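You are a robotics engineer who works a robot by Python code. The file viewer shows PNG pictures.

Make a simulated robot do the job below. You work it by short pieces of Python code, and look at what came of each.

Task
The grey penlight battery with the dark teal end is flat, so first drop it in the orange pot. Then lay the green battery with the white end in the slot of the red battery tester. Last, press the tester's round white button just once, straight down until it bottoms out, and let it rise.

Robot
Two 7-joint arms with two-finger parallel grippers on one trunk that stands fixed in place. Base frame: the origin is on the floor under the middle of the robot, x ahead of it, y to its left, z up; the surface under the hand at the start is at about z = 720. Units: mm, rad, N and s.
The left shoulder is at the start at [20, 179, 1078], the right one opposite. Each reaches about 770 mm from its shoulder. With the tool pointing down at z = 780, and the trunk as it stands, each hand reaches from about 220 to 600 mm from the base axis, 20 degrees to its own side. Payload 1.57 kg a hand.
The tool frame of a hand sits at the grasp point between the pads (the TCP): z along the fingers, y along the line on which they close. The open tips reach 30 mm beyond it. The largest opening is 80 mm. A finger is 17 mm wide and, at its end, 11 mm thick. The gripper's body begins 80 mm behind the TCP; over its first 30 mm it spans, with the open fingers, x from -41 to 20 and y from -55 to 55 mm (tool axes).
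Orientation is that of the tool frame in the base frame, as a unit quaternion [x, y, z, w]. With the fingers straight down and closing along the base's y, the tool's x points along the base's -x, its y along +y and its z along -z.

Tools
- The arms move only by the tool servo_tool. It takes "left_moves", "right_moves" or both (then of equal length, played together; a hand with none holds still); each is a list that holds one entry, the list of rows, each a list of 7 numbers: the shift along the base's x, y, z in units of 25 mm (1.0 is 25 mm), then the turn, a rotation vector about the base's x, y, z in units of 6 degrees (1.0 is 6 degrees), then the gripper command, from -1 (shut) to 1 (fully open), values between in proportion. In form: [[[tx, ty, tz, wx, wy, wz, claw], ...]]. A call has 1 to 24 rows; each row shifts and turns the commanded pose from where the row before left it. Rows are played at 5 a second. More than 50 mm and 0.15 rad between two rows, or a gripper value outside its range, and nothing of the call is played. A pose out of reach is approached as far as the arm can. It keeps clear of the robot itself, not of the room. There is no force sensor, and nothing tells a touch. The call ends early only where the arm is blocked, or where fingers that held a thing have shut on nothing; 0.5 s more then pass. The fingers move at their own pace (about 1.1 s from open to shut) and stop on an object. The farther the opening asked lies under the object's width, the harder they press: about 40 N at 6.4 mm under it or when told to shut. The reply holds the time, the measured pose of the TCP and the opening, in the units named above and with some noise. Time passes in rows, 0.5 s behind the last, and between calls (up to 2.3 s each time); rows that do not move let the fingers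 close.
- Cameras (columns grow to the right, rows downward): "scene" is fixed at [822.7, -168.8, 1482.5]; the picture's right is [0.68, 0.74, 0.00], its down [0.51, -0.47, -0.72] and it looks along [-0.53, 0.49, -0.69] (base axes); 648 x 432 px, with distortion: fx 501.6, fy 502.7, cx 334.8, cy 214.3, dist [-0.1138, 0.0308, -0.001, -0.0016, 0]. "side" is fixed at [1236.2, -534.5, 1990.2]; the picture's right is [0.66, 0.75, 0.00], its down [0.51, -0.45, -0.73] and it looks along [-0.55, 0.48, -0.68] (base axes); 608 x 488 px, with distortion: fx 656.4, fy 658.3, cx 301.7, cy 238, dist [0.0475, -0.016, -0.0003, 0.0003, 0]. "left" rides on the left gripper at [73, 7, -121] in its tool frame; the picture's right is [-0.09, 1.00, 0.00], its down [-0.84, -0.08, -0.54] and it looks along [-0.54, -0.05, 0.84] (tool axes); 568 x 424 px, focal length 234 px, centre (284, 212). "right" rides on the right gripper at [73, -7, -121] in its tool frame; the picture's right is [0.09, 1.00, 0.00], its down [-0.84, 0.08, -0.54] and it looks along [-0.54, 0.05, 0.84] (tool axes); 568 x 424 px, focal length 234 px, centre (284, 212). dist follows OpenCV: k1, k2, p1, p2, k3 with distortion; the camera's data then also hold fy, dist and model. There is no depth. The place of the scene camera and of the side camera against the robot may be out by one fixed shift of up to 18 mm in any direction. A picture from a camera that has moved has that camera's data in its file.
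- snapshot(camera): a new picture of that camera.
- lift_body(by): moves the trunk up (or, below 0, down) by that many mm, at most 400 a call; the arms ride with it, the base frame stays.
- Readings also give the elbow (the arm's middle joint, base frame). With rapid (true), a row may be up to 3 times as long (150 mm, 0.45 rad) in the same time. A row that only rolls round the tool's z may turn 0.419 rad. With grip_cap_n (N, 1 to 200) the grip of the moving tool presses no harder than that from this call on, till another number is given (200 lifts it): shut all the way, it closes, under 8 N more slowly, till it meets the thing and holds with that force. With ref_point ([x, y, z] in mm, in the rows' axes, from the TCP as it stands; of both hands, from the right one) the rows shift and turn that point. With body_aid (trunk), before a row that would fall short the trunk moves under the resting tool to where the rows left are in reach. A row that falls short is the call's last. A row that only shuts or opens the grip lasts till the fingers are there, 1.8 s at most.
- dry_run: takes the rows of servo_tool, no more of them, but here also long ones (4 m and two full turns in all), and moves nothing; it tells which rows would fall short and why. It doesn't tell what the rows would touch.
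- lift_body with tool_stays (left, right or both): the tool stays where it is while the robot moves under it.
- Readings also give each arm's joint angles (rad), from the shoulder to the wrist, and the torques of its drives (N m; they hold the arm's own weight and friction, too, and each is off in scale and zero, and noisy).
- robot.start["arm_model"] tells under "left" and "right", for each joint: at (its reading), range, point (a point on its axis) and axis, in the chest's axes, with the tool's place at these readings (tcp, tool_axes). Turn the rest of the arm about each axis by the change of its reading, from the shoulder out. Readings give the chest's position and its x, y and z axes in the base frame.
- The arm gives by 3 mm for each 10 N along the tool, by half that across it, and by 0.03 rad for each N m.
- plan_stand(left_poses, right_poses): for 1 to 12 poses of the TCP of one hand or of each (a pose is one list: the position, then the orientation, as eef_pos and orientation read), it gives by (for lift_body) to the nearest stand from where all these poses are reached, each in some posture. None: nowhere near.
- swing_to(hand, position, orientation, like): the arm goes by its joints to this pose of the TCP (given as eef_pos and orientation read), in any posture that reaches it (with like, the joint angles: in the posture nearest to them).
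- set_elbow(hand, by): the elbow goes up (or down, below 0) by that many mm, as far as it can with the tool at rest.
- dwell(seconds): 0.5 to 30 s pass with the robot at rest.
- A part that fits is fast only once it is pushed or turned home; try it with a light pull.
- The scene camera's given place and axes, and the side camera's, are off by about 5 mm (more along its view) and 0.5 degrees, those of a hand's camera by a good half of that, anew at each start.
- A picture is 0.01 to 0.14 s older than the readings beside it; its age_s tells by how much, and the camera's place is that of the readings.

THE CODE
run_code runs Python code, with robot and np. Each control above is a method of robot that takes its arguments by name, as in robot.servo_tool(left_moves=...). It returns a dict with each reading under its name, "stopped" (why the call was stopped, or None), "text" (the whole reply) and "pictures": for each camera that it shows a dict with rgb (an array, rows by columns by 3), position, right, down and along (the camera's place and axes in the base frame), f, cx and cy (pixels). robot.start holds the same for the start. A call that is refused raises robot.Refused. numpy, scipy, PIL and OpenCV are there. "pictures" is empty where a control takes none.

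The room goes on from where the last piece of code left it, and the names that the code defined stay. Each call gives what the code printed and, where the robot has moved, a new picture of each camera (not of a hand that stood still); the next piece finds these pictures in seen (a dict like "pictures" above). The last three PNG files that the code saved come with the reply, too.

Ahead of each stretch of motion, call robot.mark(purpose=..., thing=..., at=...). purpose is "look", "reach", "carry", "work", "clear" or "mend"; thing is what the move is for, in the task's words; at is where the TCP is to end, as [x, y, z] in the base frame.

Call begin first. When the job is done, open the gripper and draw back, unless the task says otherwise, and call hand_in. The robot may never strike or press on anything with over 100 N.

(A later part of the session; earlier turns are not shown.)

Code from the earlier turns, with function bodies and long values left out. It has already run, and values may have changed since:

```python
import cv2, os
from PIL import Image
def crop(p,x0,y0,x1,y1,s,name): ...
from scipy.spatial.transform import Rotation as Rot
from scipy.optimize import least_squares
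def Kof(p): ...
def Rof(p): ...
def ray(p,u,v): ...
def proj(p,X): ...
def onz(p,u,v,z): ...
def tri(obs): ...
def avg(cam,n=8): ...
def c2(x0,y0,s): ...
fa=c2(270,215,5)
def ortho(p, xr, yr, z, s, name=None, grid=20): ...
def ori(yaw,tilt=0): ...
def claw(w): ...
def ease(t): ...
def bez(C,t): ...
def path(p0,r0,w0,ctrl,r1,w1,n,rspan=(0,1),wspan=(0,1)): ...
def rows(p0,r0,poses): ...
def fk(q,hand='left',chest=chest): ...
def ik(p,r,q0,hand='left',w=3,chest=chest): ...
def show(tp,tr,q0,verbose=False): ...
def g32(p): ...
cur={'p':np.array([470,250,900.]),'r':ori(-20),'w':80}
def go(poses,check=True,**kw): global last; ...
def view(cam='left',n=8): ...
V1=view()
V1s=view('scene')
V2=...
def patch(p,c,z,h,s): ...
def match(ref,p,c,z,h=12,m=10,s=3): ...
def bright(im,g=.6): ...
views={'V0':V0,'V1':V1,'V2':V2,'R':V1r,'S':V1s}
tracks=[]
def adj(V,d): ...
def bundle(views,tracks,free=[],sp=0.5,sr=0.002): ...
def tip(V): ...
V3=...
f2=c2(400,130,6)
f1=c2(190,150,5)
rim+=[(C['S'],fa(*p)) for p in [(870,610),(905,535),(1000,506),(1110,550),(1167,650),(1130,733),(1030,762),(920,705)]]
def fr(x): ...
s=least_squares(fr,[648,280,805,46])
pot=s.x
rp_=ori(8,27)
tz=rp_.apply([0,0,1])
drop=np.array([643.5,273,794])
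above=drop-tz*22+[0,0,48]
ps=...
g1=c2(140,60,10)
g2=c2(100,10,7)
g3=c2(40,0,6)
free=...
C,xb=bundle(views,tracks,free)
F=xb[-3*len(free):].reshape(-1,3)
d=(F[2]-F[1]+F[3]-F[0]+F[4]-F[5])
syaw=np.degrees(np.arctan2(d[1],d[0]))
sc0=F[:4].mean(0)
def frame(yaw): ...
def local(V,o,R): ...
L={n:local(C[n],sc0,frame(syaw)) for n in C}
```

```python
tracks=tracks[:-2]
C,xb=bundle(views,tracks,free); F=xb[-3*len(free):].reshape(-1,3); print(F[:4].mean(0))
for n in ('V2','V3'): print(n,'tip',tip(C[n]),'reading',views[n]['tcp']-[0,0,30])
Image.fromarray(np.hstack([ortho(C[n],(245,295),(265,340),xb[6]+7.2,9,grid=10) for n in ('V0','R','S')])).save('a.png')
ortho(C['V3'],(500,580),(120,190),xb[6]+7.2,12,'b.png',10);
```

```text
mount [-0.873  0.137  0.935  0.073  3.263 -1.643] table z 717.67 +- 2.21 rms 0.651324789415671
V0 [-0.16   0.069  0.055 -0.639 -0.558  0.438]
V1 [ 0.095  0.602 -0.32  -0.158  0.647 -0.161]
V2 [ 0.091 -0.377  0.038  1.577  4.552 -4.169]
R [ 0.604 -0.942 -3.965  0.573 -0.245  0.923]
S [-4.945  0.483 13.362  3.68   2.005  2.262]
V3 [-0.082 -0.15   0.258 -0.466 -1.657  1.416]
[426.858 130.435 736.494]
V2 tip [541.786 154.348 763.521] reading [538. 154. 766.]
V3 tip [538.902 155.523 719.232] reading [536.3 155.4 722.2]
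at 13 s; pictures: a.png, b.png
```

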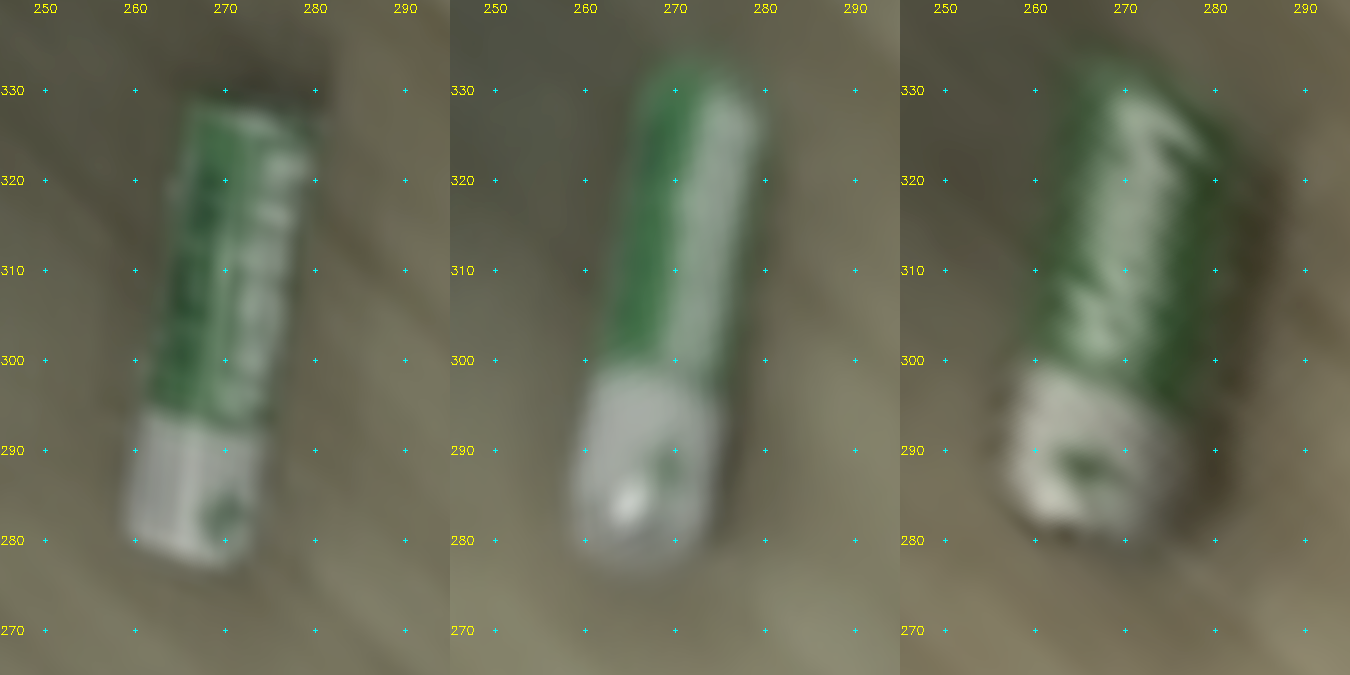

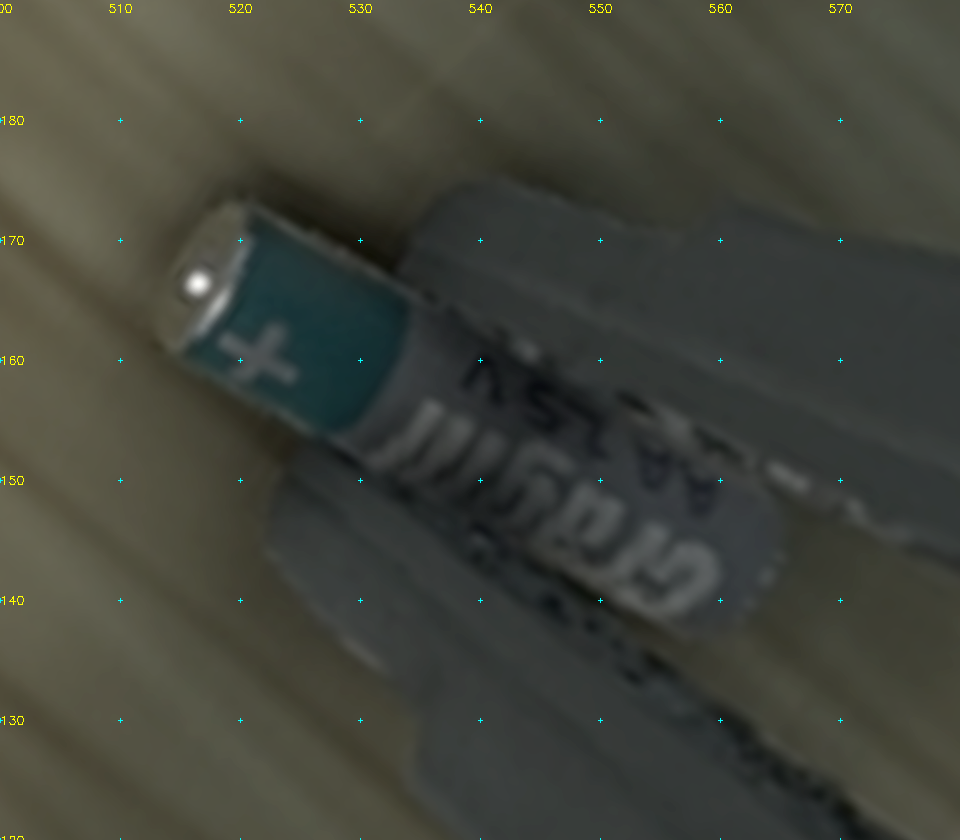

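```python
out=drop-tz*50+[0,0,28]; hov=np.array([268,306.4,785.])
p1=[(drop,rp_,26)]+path(drop,rp_,26,[out],rp_,26,4)
p2=path(out,rp_,26,[out+[-90,0,35],hov+[40,0,75],hov],ori(-99),32,18,rspan=(0,.95))
print(robot.dry_run(left_moves=[rows(cur['p'],cur['r'],p1+p2)])['text'])
R=np.array(rows(out,rp_,p2)); print(np.linalg.norm(R[:,:3],axis=1).max()*25,np.radians(np.linalg.norm(R[:,3:6],axis=1).max()*6))
assert np.radians(np.linalg.norm(R[:,3:6],axis=1).max()*6)<.15
robot.mark(purpose="clear",thing="grey penlight battery with the dark teal end",at=out.tolist())
if go(p1):
    robot.mark(purpose="reach",thing="green battery with the white end",at=[268,306.4,754.5])
    if go(p2):
        V5=view(); V5r=view('right'); V5s=view('scene')
        crop(V5,220,120,360,240,7,'a.png')
        Image.fromarray(bright(np.hstack([cv2.resize(v['rgb'][305:400,430:515],None,fx=7,fy=7,interpolation=cv2.INTER_CUBIC) for v in (V1s,V5s)]))).save('b.png')
        ortho(V5,(140,500),(60,400),717.7,3,'c.png',20)
```

```text
every row is in reach
33.13870226424663 0.14330330146902068
dry: every row is in reach
stopped None pos [621.8, 269.0, 866.6] want [621.021 269.841 866.55 ] rot err deg [-0.009 -0.014 -0.1  ] w 26.3
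q [1.424, 0.642, -1.361, 1.04, 1.168, -1.208, 0.559] tau [14.26, 0.44, 4.96, 0.77, -0.07, 0.33, -0.04] chest [0.2, 0.1, 1078.2]
dry: every row is in reach
stopped None pos [267.7, 305.9, 785.4] want [268.  306.4 785. ] rot err deg [ 0.074 -0.087 -0.083] w 32.1
q [1.157, 1.515, -1.475, 2.262, 1.347, -1.342, -0.955] tau [4.94, 3.91, 4.63, 0.99, -0.03, 0.08, 0.01] chest [0.1, 0.1, 1078.0]
at 18 s; pictures: scene, left, side, a.png, b.png, c.png
```

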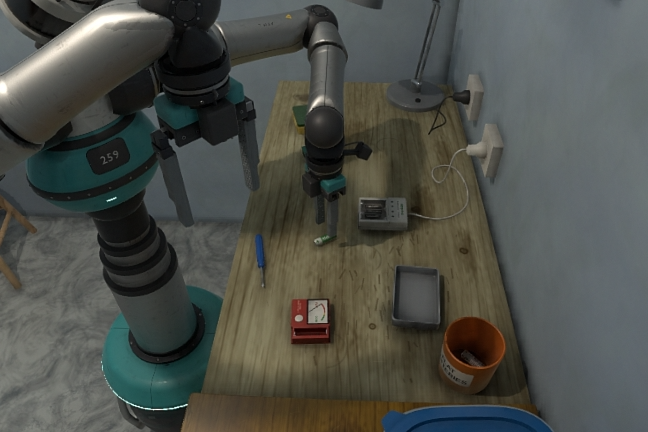

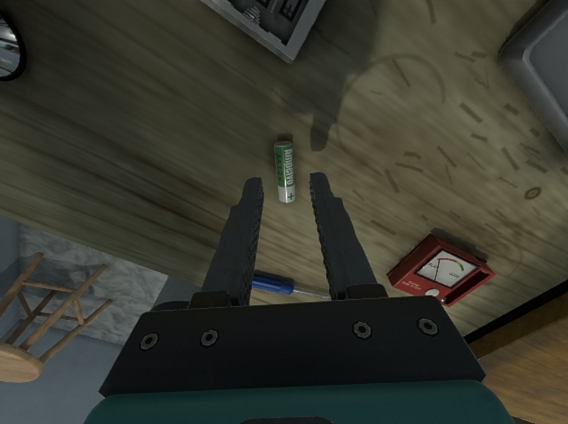

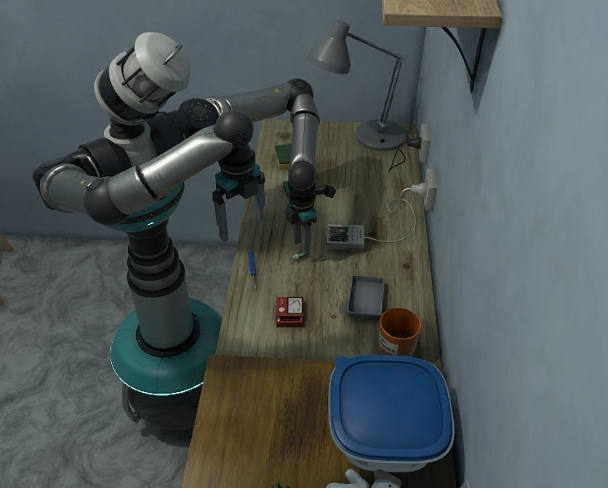

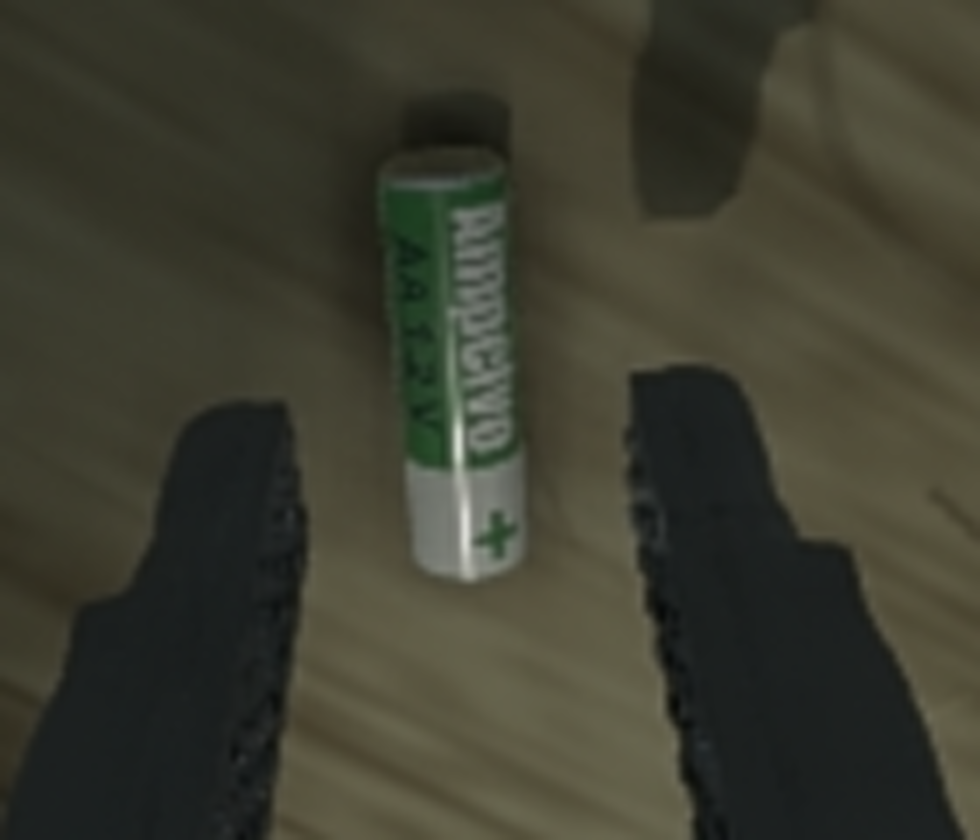

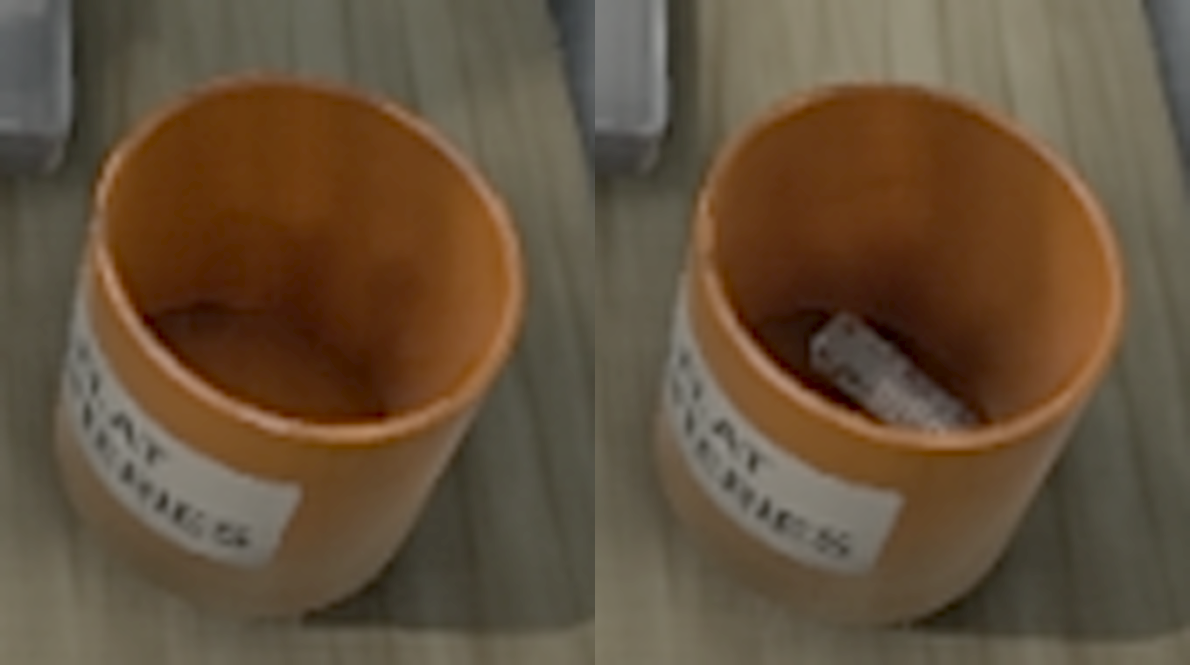

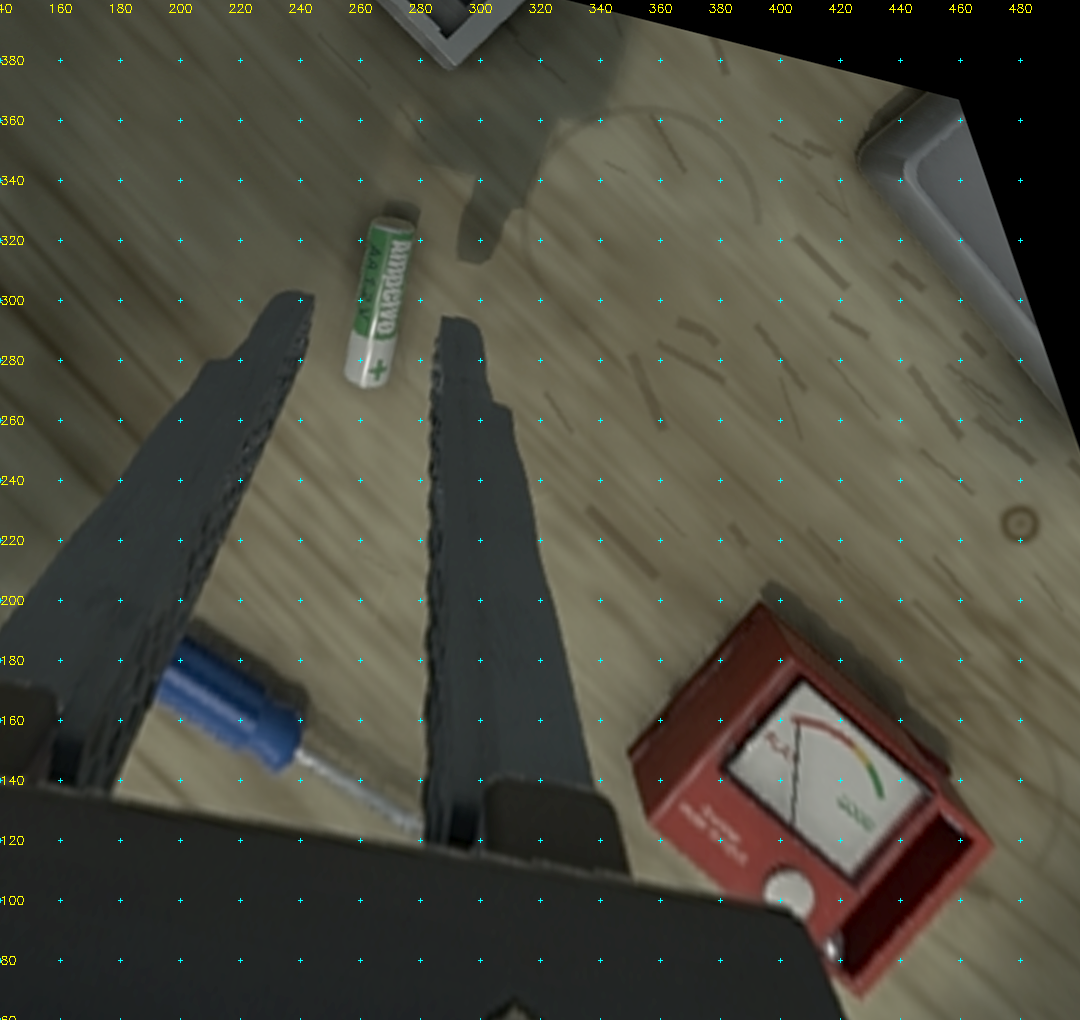

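```python
views['V5']=V5
for t in tracks:
    if 'V1' in t:
        c=onz(V1,*t['V1'],717.7)
        if c[1]>200 and c[0]<520:
            X,mx=match(V1,V5,c,717.7,h=10,m=6); print(c,mx,None if X is None else X-c)
            if mx>.8: t['V5']=proj(V5,X)[0]
for c in [(362,352),(408,350),(326,263),(400,283),(378,378)]:
    t={'V5':proj(V5,[*c,717.7])[0]}
    for n in ('V0','R'):
        X,mx=match(V5,views[n],c,717.7,h=13,m=8); print(c,n,mx,None if X is None else X[:2]-c)
        if mx>.8: t[n]=proj(views[n],X)[0]
    if len(t)>1: tracks.append(t)
C,xb=bundle(views,tracks,free); F=xb[-3*len(free):].reshape(-1,3); print(F[:4].mean(0))
for n in ('V2','V3','V5'): print(n,'tip',tip(C[n]),'reading',views[n]['tcp']-[0,0,30],views[n]['rot'].inv().apply(views[n]['position']-views[n]['tcp']))
zt=xb[6]
ims=[]
for n,y in (('V2',-29),('V3',-28),('V5',-99)):
    o=tip(C[n]); o[2]=zt+7.15
    ims.append(ortho(local(C[n],o,frame(y)),(-35,35),(-13,13),0,14,grid=5))
Image.fromarray(np.vstack(ims)).save('a.png')
```

```text
[481.602 226.58  717.7  ] 0.9848811626434326 [-2.3   -1.475  0.   ]
[508.807 237.662 717.7  ] 0 None
[480.593 251.77  717.7  ] 0.9298394918441772 [-2.432 -1.477  0.   ]
[457.421 204.414 717.7  ] 0.9596792459487915 [-2.397 -1.192  0.   ]
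[374.789 288.051 717.7  ] 0.9799101948738098 [-1.865 -1.605  0.   ]
[425.171 293.086 717.7  ] 0.9827719926834106 [-1.897 -1.781  0.   ]
[455.401 267.893 717.7  ] 0.9579764604568481 [-2.004 -1.811  0.   ]
[351.619 217.52  717.7  ] 0.9682877659797668 [-1.442 -1.982  0.   ]
[414.085 314.246 717.7  ] 0.9844186305999756 [-1.949 -1.767  0.   ]
[357.661 269.915 717.7  ] 0.9546641111373901 [-1.911 -1.4    0.   ]
(362, 352) V0 0.9470891952514648 [1.071 1.241]
(362, 352) R 0.8513754606246948 [ 4.824 -0.983]
(408, 350) V0 0.8901904821395874 [1.233 1.282]
(408, 350) R 0.8128361701965332 [ 4.643 -0.425]
(326, 263) V0 0.9540866613388062 [1.369 0.672]
(326, 263) R 0.8491000533103943 [ 5.593 -0.856]
(400, 283) V0 0.9384514689445496 [1.582 0.856]
(400, 283) R 0.8209589123725891 [ 5.404 -0.657]
(378, 378) V0 0.2768976390361786 [5.895 6.791]
(378, 378) R 0.25841620564460754 [5.333 6.156]
mount [-1.107 -1.471 -0.244 -0.051  5.208 -2.519] table z 717.70 +- 2.10 rms 0.6311917817261689
V0 [-0.135  0.027  0.016 -0.45  -0.779  0.806]
V1 [ 0.034  0.506 -0.245 -0.035  0.101  0.01 ]
V2 [ 0.051 -0.454  0.17   1.525  3.588 -4.283]
R [ 1.77  -2.103 -4.464  0.776  0.114 -0.269]
S [-4.924 -0.804 14.992  3.602  1.187  1.165]
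V3 [-0.107 -0.207  0.395 -0.416 -2.474  1.378]
V5 [ 0.09   0.071 -0.341 -0.349  1.552 -0.644]
[425.208 131.281 736.434]
V2 tip [540.097 155.353 763.499] reading [538. 154. 766.] [  71.992    7.534 -120.251]
V3 tip [537.223 156.529 719.21 ] reading [536.3 155.4 722.2] [  73.496    6.989 -119.651]
V5 tip [269.275 307.2   753.807] reading [267.7 305.9 755.4] [  75.161    6.094 -120.278]
at 18 s; pictures: a.png
```

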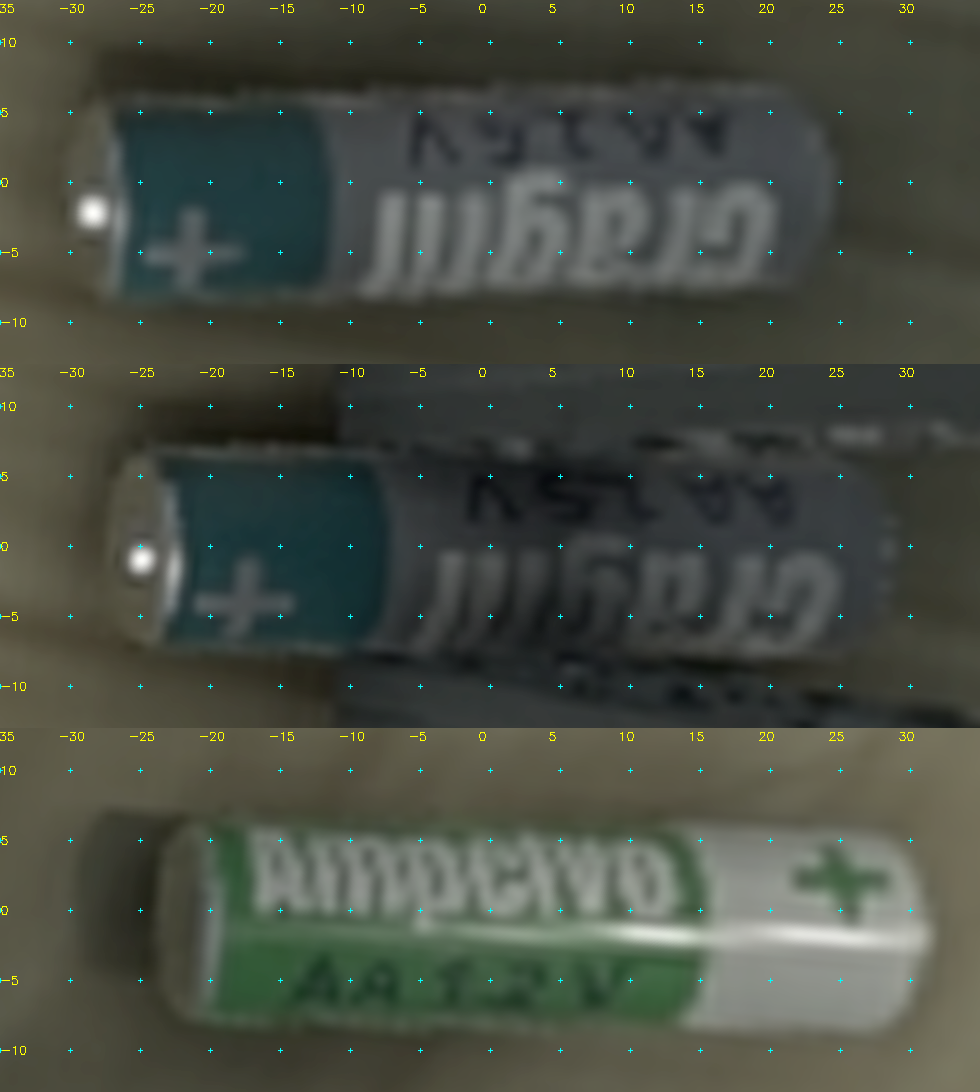

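```python
rg=ori(-99.6,-6)
tp_=hov+[0,0,-30.7]+frame(-99)@np.array([14,-0.55,-32.2])
g=tp_-rg.apply([0,0,30.7]); print(g)
robot.mark(purpose="reach",thing="green battery with the white end",at=g.round(1).tolist())
ps=path(cur['p'],cur['r'],32,[g+[0,0,16],g],rg,30,6,rspan=(0,.8)); ps+=[(g,rg,30),(g,rg,0)]
if go(ps,grip_cap_n=20):
    V6=view(); V6r=view('right'); V6s=view('scene')
    crop(V6,220,120,360,240,7,'a.png')
    crop(V6r,410,10,490,70,12,'b.png')
```

```text
[264.732 289.494 752.632]
dry: every row is in reach
stopped None pos [265.8, 289.6, 753.0] want [264.732 289.494 752.632] rot err deg [-0.218  0.106  0.184] w 13.5
q [1.086, 1.395, -1.529, 2.293, 1.138, -1.379, -0.773] tau [5.43, 3.67, 4.32, 1.61, -0.07, -0.07, 0.03] chest [0.1, 0.1, 1078.0]
at 21 s; pictures: scene, left, side, a.png, b.png
```

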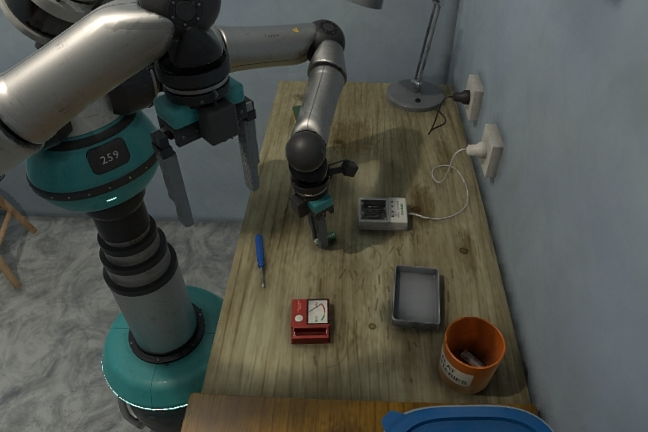

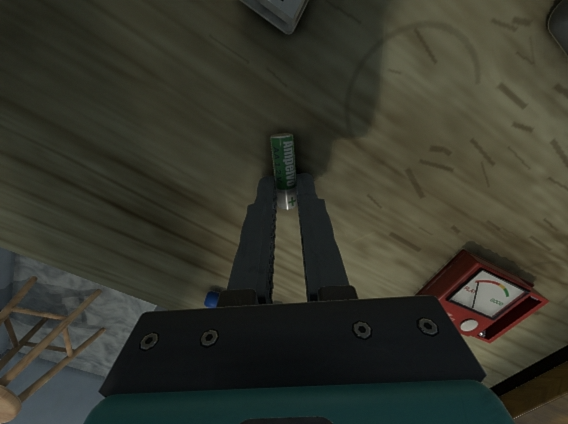

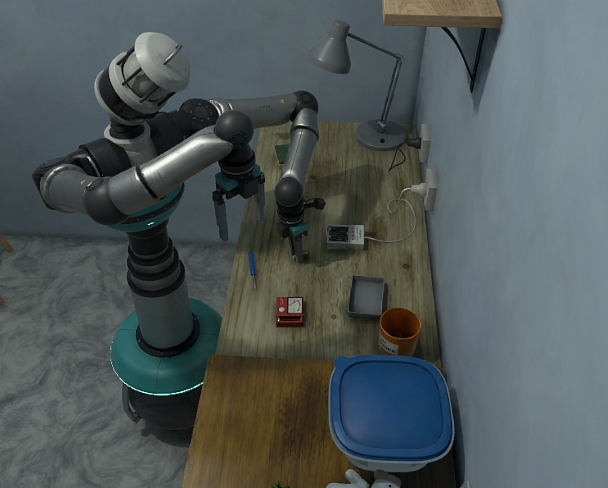

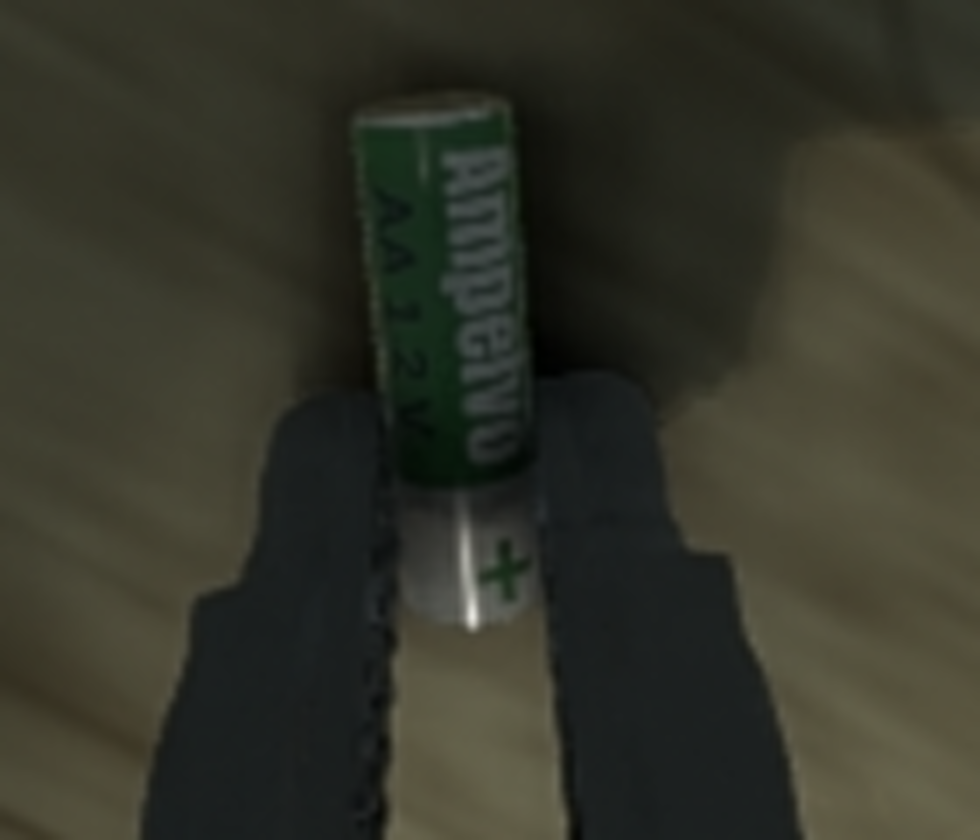

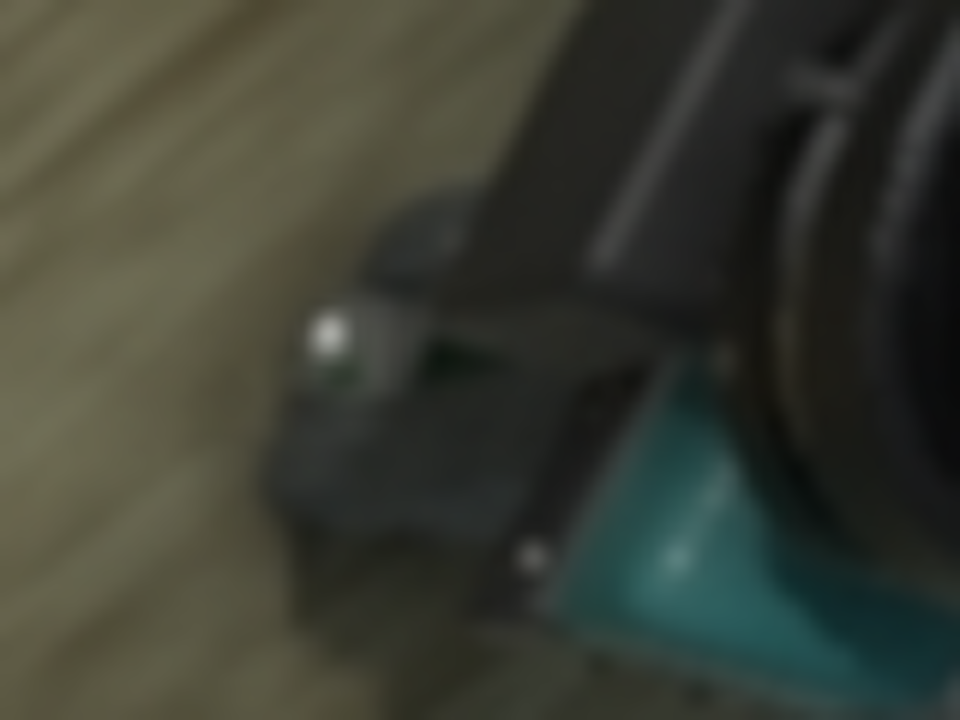

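```python
def addview(name,V,ref,thr=.85,m=6,cond=lambda c:True):
    views[name]=V; k=0
    for t in tracks:
        t.pop(name,None)
        if ref in t:
            c=onz(views[ref],*t[ref],717.7); uv=proj(V,c)[0]
            if not(20<uv[0]<548 and 20<uv[1]<290) or not cond(c): continue
            X,mx=match(views[ref],V,c,717.7,h=10,m=m)
            if mx>thr: t[name]=proj(V,X)[0]; k+=1; print(c[:2].round(),(X-c)[:2].round(1),round(mx,2),end='; ')
    print(k)
addview('V6',V6,'V5')
C,xb=bundle(views,tracks,free); F=xb[-3*len(free):].reshape(-1,3); zt=xb[6]; print(F[:4].mean(0))
print('tip',tip(C['V6']),'above table',tip(C['V6'])[2]-zt)
o6=tip(C['V6']); o6[2]=zt+7.15; L6=local(C['V6'],o6,frame(-99.6))
ortho(L6,(-45,25),(-13,13),0,18,'a.png',grid=5); print(L6['position'])
hov2=np.array([434.5,141,787.])
p3=path(cur['p'],cur['r'],0,[cur['p']+[0,0,75],hov2+[-35,35,30],hov2],ori(48.9),0,24,rspan=(0.03,1))
R=np.array(rows(cur['p'],cur['r'],p3)); print(np.radians(np.linalg.norm(R[:,3:6],axis=1).max()*6)); print(np.array([p[0] for p in p3]).round())
print(robot.dry_run(left_moves=[R.tolist()])['text'])
```

```text
[455. 203.] [ 3.2 -1.9] 0.96; [373. 286.] [ 2.1 -1.4] 0.98; [423. 291.] [ 2.6 -1.2] 0.98; [350. 216.] [ 2.6 -2.4] 0.97; [412. 312.] [ 2.2 -0.9] 0.98; [356. 269.] [ 2.2 -1.8] 0.99; [362. 352.] [ 1.9 -1. ] 0.98; [326. 263.] [ 1.8 -1.8] 0.98; [400. 283.] [ 2.2 -1.1] 0.98; 9
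mount [-1.506 -1.261  0.163  0.778  5.021 -2.646] table z 717.78 +- 2.02 rms 0.6841566304641088
V0 [-0.176  0.058  0.024 -0.609 -0.785  0.37 ]
V1 [ 0.014  0.662 -0.346 -0.021  0.338 -0.324]
V2 [ 0.077 -0.368  0.049  1.585  4.088 -4.659]
R [ 1.317 -2.173 -4.079  0.717  0.514 -0.722]
S [-5.653 -0.603 15.597  3.413  1.465  0.307]
V3 [-0.095 -0.149  0.204 -0.489 -1.937  1.03 ]
V5 [ 0.69   0.354 -0.376 -1.215  1.951 -0.888]
V6 [-0.397 -0.56   0.447  1.258 -0.654  1.384]
[425.267 130.842 736.486]
tip [266.383 293.043 720.35 ] above table 2.567125218431329
[-58.518   4.507 154.219]
0.1430669520169804
[[265. 289. 754.]
 [265. 289. 757.]
 [266. 289. 762.]
 [267. 287. 769.]
 [271. 284. 777.]
 [277. 279. 785.]
 [284. 273. 793.]
 [294. 265. 798.]
 [305. 255. 803.]
 [317. 245. 806.]
 [329. 235. 808.]
 [342. 224. 810.]
 [354. 213. 810.]
 [367. 202. 809.]
 [379. 192. 808.]
 [390. 182. 806.]
 [400. 173. 803.]
 [409. 165. 800.]
 [417. 158. 797.]
 [423. 152. 794.]
 [428. 147. 791.]
 [432. 144. 789.]
 [434. 142. 788.]
 [434. 141. 787.]]
every row is in reach
at 21 s; pictures: scene, side, a.png
```

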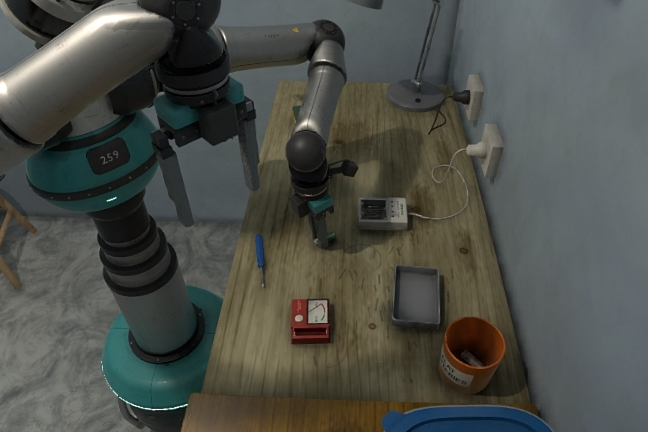

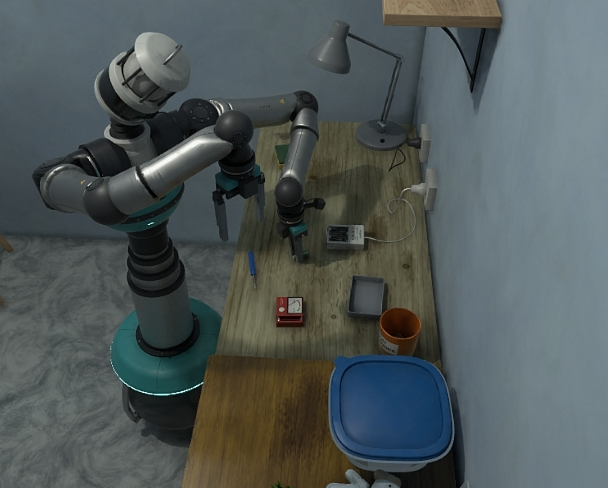

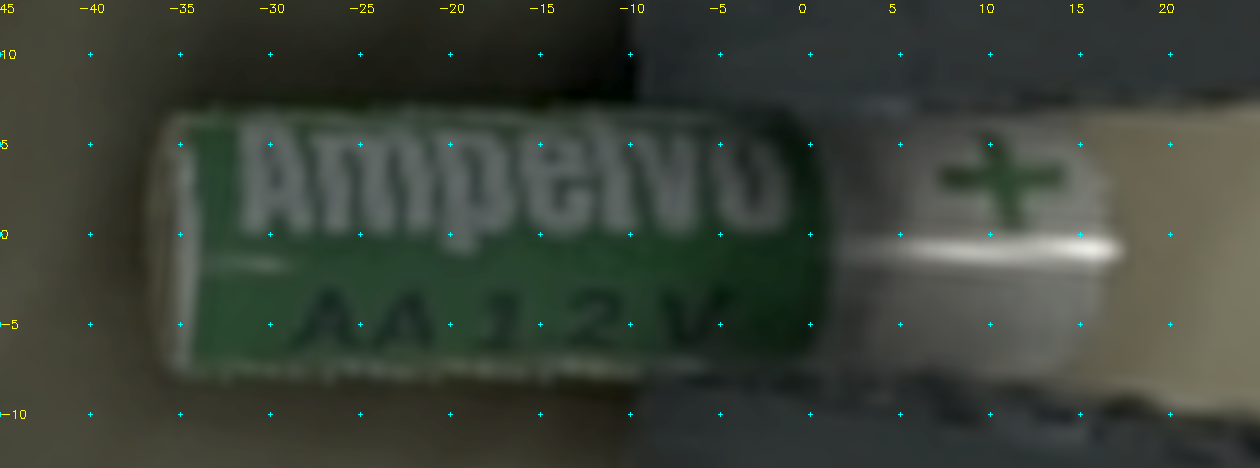

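```python
def tocam(V,X): return Rof(V)@(np.array(X,float)-V['position'])
def fromcam(V,c): return V['position']+Rof(V).T@c
bm=tocam(L6,[-35.8,-.5,0]); bp=tocam(L6,[13.6,-.45,0]); bn=tocam(L6,[14.8,-.45,0])
hov2=np.array([437,142.4,786.])
robot.mark(purpose="carry",thing="green battery with the white end",at=[433,138,769])
p3=path(cur['p'],cur['r'],0,[cur['p']+[0,0,75],hov2+[-35,35,30],hov2],ori(48.9),0,24,rspan=(0.04,1))
if go(p3):
    V7=view(); V7r=view('right'); V7s=view('scene')
    crop(V7,220,105,360,225,8,'a.png')
    crop(V7s,280,288,345,353,12,'b.png')
```

```text
dry: every row is in reach
stopped None pos [437.4, 141.9, 786.1] want [437.  142.4 786. ] rot err deg [ 0.095 -0.209 -0.126] w 13.4
q [1.222, 0.674, -1.351, 1.627, 1.297, -1.585, 1.773] tau [11.51, 1.01, 5.35, 1.19, 0.09, 0.15, -0.03] chest [-0.7, -0.0, 1078.5]
at 26 s; pictures: scene, left, side, a.png, b.png
```

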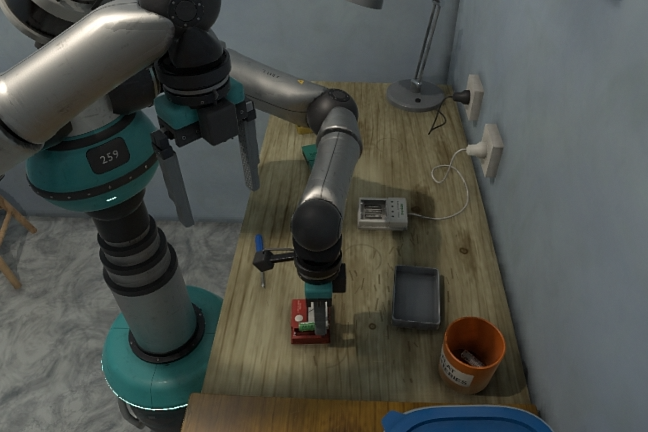

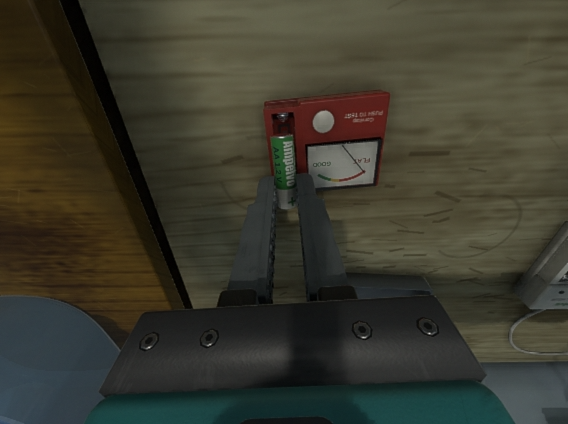

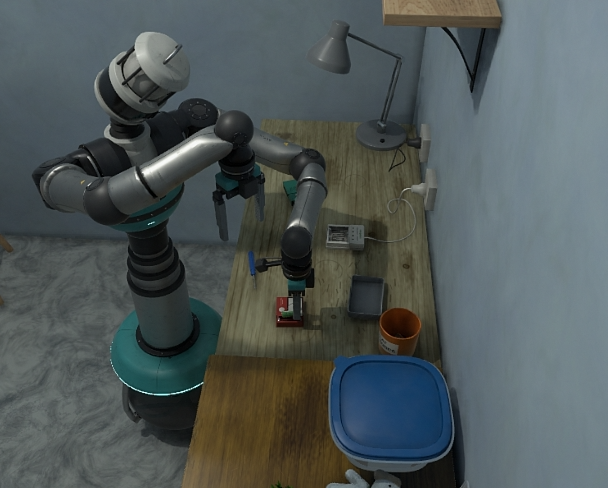

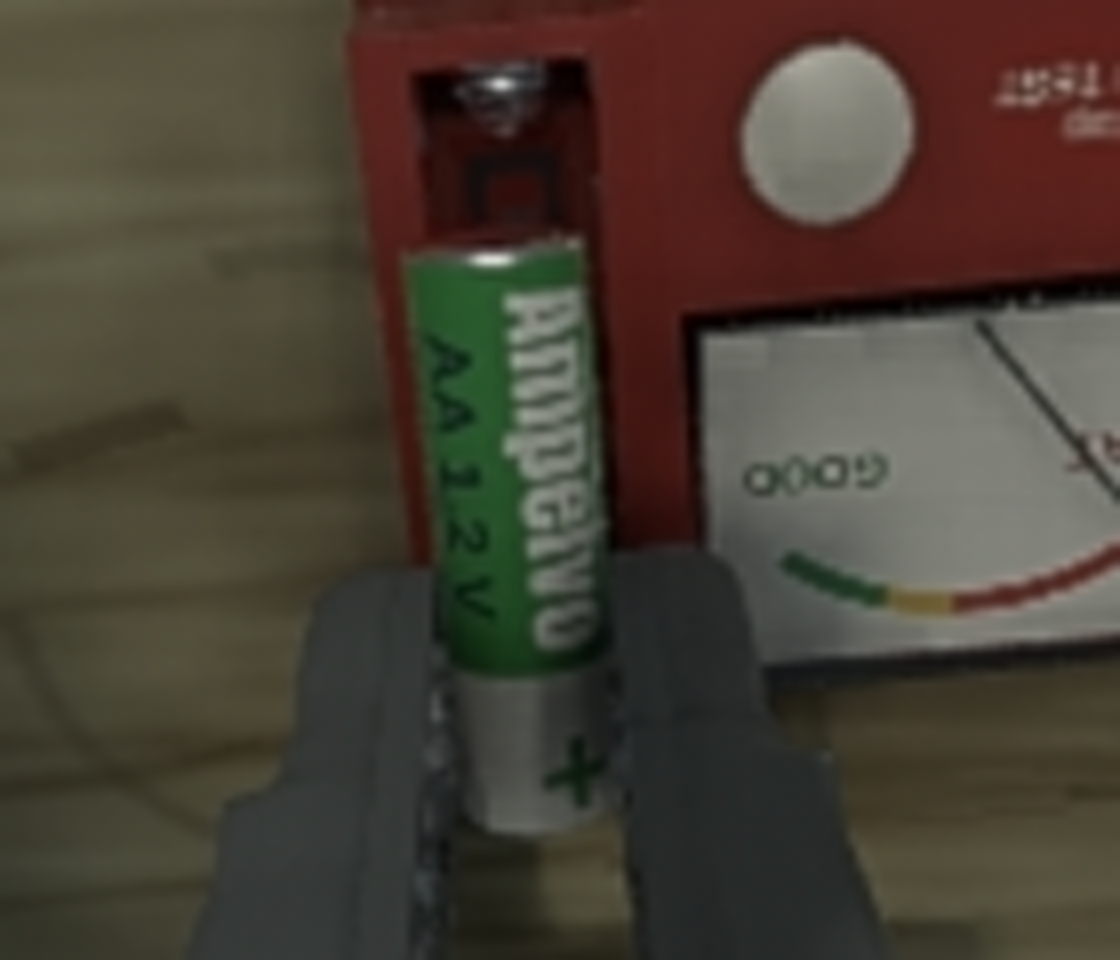

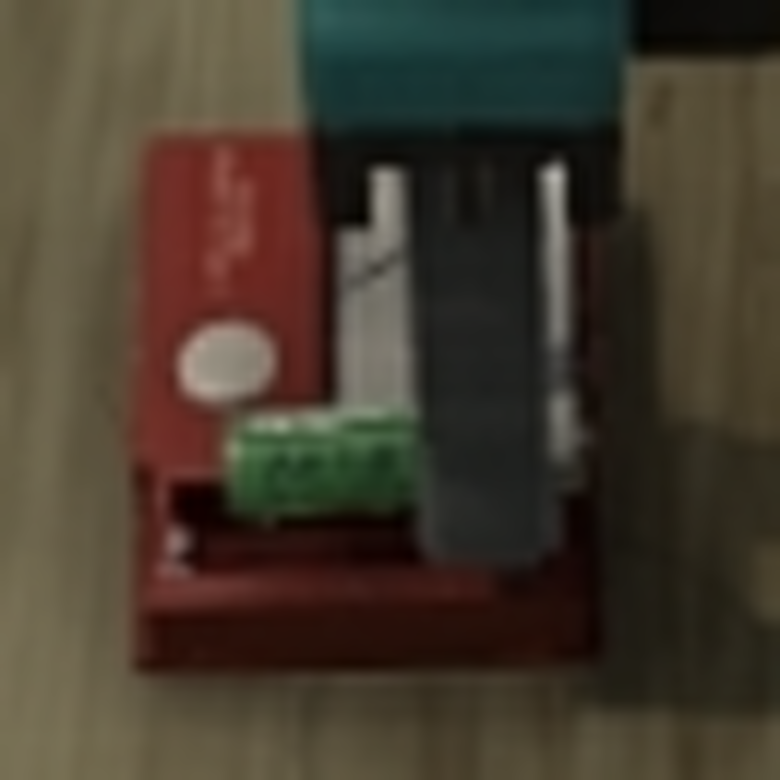

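```python
addview('V7',V7,'V1')
for t in tracks:
    if 'V1' not in t and 'V2' in t:
        c=onz(V2,*t['V2'],717.7); X,mx=match(V2,V7,c,717.7,h=10,m=6); print(c,mx,None if X is None else X-c)
        if mx>.88: t['V7']=proj(V7,X)[0]
g7=c2(220,105,8)
free[0]['V7']=g7(588,58); free[1]['V7']=g7(410,74); free[5]['V7']=g7(348,38)
C,xb=bundle(views,tracks,free); F=xb[-3*len(free):].reshape(-1,3); zt=xb[6]; print(F)
d=(F[2]-F[1]+F[3]-F[0]+F[4]-F[5]); syaw=np.degrees(np.arctan2(d[1],d[0])); sc0=F[:4].mean(0); print(syaw,sc0)
L={n:local(C[n],sc0,frame(syaw)) for n in C}
def report(Lv): print('cam',Lv['position'],'tip',tip(Lv),'minus',fromcam(Lv,bm),'shoulder',fromcam(Lv,bp),'nub',fromcam(Lv,bn))
report(L['V7'])
print('spring tip',tri([(L['V7'],*g7(505,133)),(L['V2'],*g2(158,235)),(L['V3'],*g3(205,260))]))
print('dial white corner',tri([(L['V7'],*g7(703,333)),(L['V1'],*g1(350,698)),(L['V2'],*g2(277,28))]))
print('bezel corner',tri([(L['V7'],*g7(681,316)),(L['V1'],*g1(334,714)),(L['V2'],*g2(254,50)),(L['V3'],*g3(278,45))]))
print('button',tri([(L['V7'],*g7(828,133)),(L['V1'],*g1(204,565)),(L['S'],*c2(280,288,14)(265,423)),(L['V6'],469.3,325.5)]))
Image.fromarray(np.vstack([np.hstack([ortho(L[n],(-40,40),(-16,44),0,9,grid=5) for n in row]) for row in (('V1','V3'),('V6','V7'))])).save('a.png')
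ortho(L['V7'],(-40,40),(-16,20),0,16,'b.png',grid=5);
```

```text
[465. 107.] [-0.8  2.9] 0.98; [375. 288.] [-1.5  3.6] 0.98; [425. 293.] [-0.9  3.7] 0.98; [455. 268.] [-0.8  3.8] 0.96; [352. 218.] [-1.   2.5] 0.97; [414. 314.] [-1.4  4. ] 0.98; [358. 270.] [-1.7  3.6] 0.95; 7
[492.931 125.241 717.7  ] 0.9467926621437073 [-0.947  3.339  0.   ]
[491.938 204.958 717.7  ] 0.5412972569465637 [ 2.368 -1.183  0.   ]
[470.018 194.992 717.7  ] 0.419916033744812 [1.457 1.313 0.   ]
mount [-1.916 -1.348 -0.083  1.105  3.957 -1.432] table z 718.10 +- 2.03 rms 0.68731991527648
V0 [-0.049  0.076  0.006 -0.856 -0.059  0.458]
V1 [ 0.081  0.634 -0.447  0.038  0.659 -0.368]
V2 [ 0.058 -0.428 -0.093  1.712  3.955 -4.959]
R [ 1.281 -2.54  -4.452  1.193  0.164  0.333]
S [-7.212 -0.853 16.062  3.577  2.742  0.964]
V3 [-0.118 -0.212  0.015 -0.35  -2.096  0.745]
V5 [ 0.831  0.55  -0.324 -2.104  2.083 -1.059]
V6 [-0.334 -0.323  0.482  0.693 -0.333  1.384]
V7 [-0.232 -0.118  0.425  0.945 -1.746  0.552]
[[400.598 114.796 737.056]
 [412.024 104.74  737.022]
 [448.645 146.758 736.307]
 [437.334 157.16  737.822]
 [454.55  145.733 736.384]
 [413.713  99.103 736.719]
 [409.961 135.41  738.75 ]]
48.92357764308008 [424.65  130.864 737.052]
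cam [-57.279   3.565 168.06 ] tip [17.928 -1.155 16.454] minus [-18.159  -1.472  17.166] shoulder [30.955 -1.678 22.47 ] nub [32.148 -1.685 22.599]
spring tip (array([-21.369,  -0.15 ,  -5.831]), [array([ 0., -0.]), array([0.4, 0.1]), array([-0.5, -0.1])])
dial white corner (array([-4.285, 16.091,  1.064]), [array([-0. , -0.2]), array([0. , 0.3]), array([ 0.1, -0.6])])
bezel corner (array([-6.058, 14.12 ,  1.783]), [array([-0., -0.]), array([-0.3,  0.1]), array([ 0.3, -0.1]), array([ 0.2, -0.2])])
button (array([-20.291,  27.099,   2.203]), [array([-0. ,  0.4]), array([-0.2,  0.1]), array([ 0., -0.]), array([-0.4, -0.2])])
at 26 s; pictures: a.png, b.png
```

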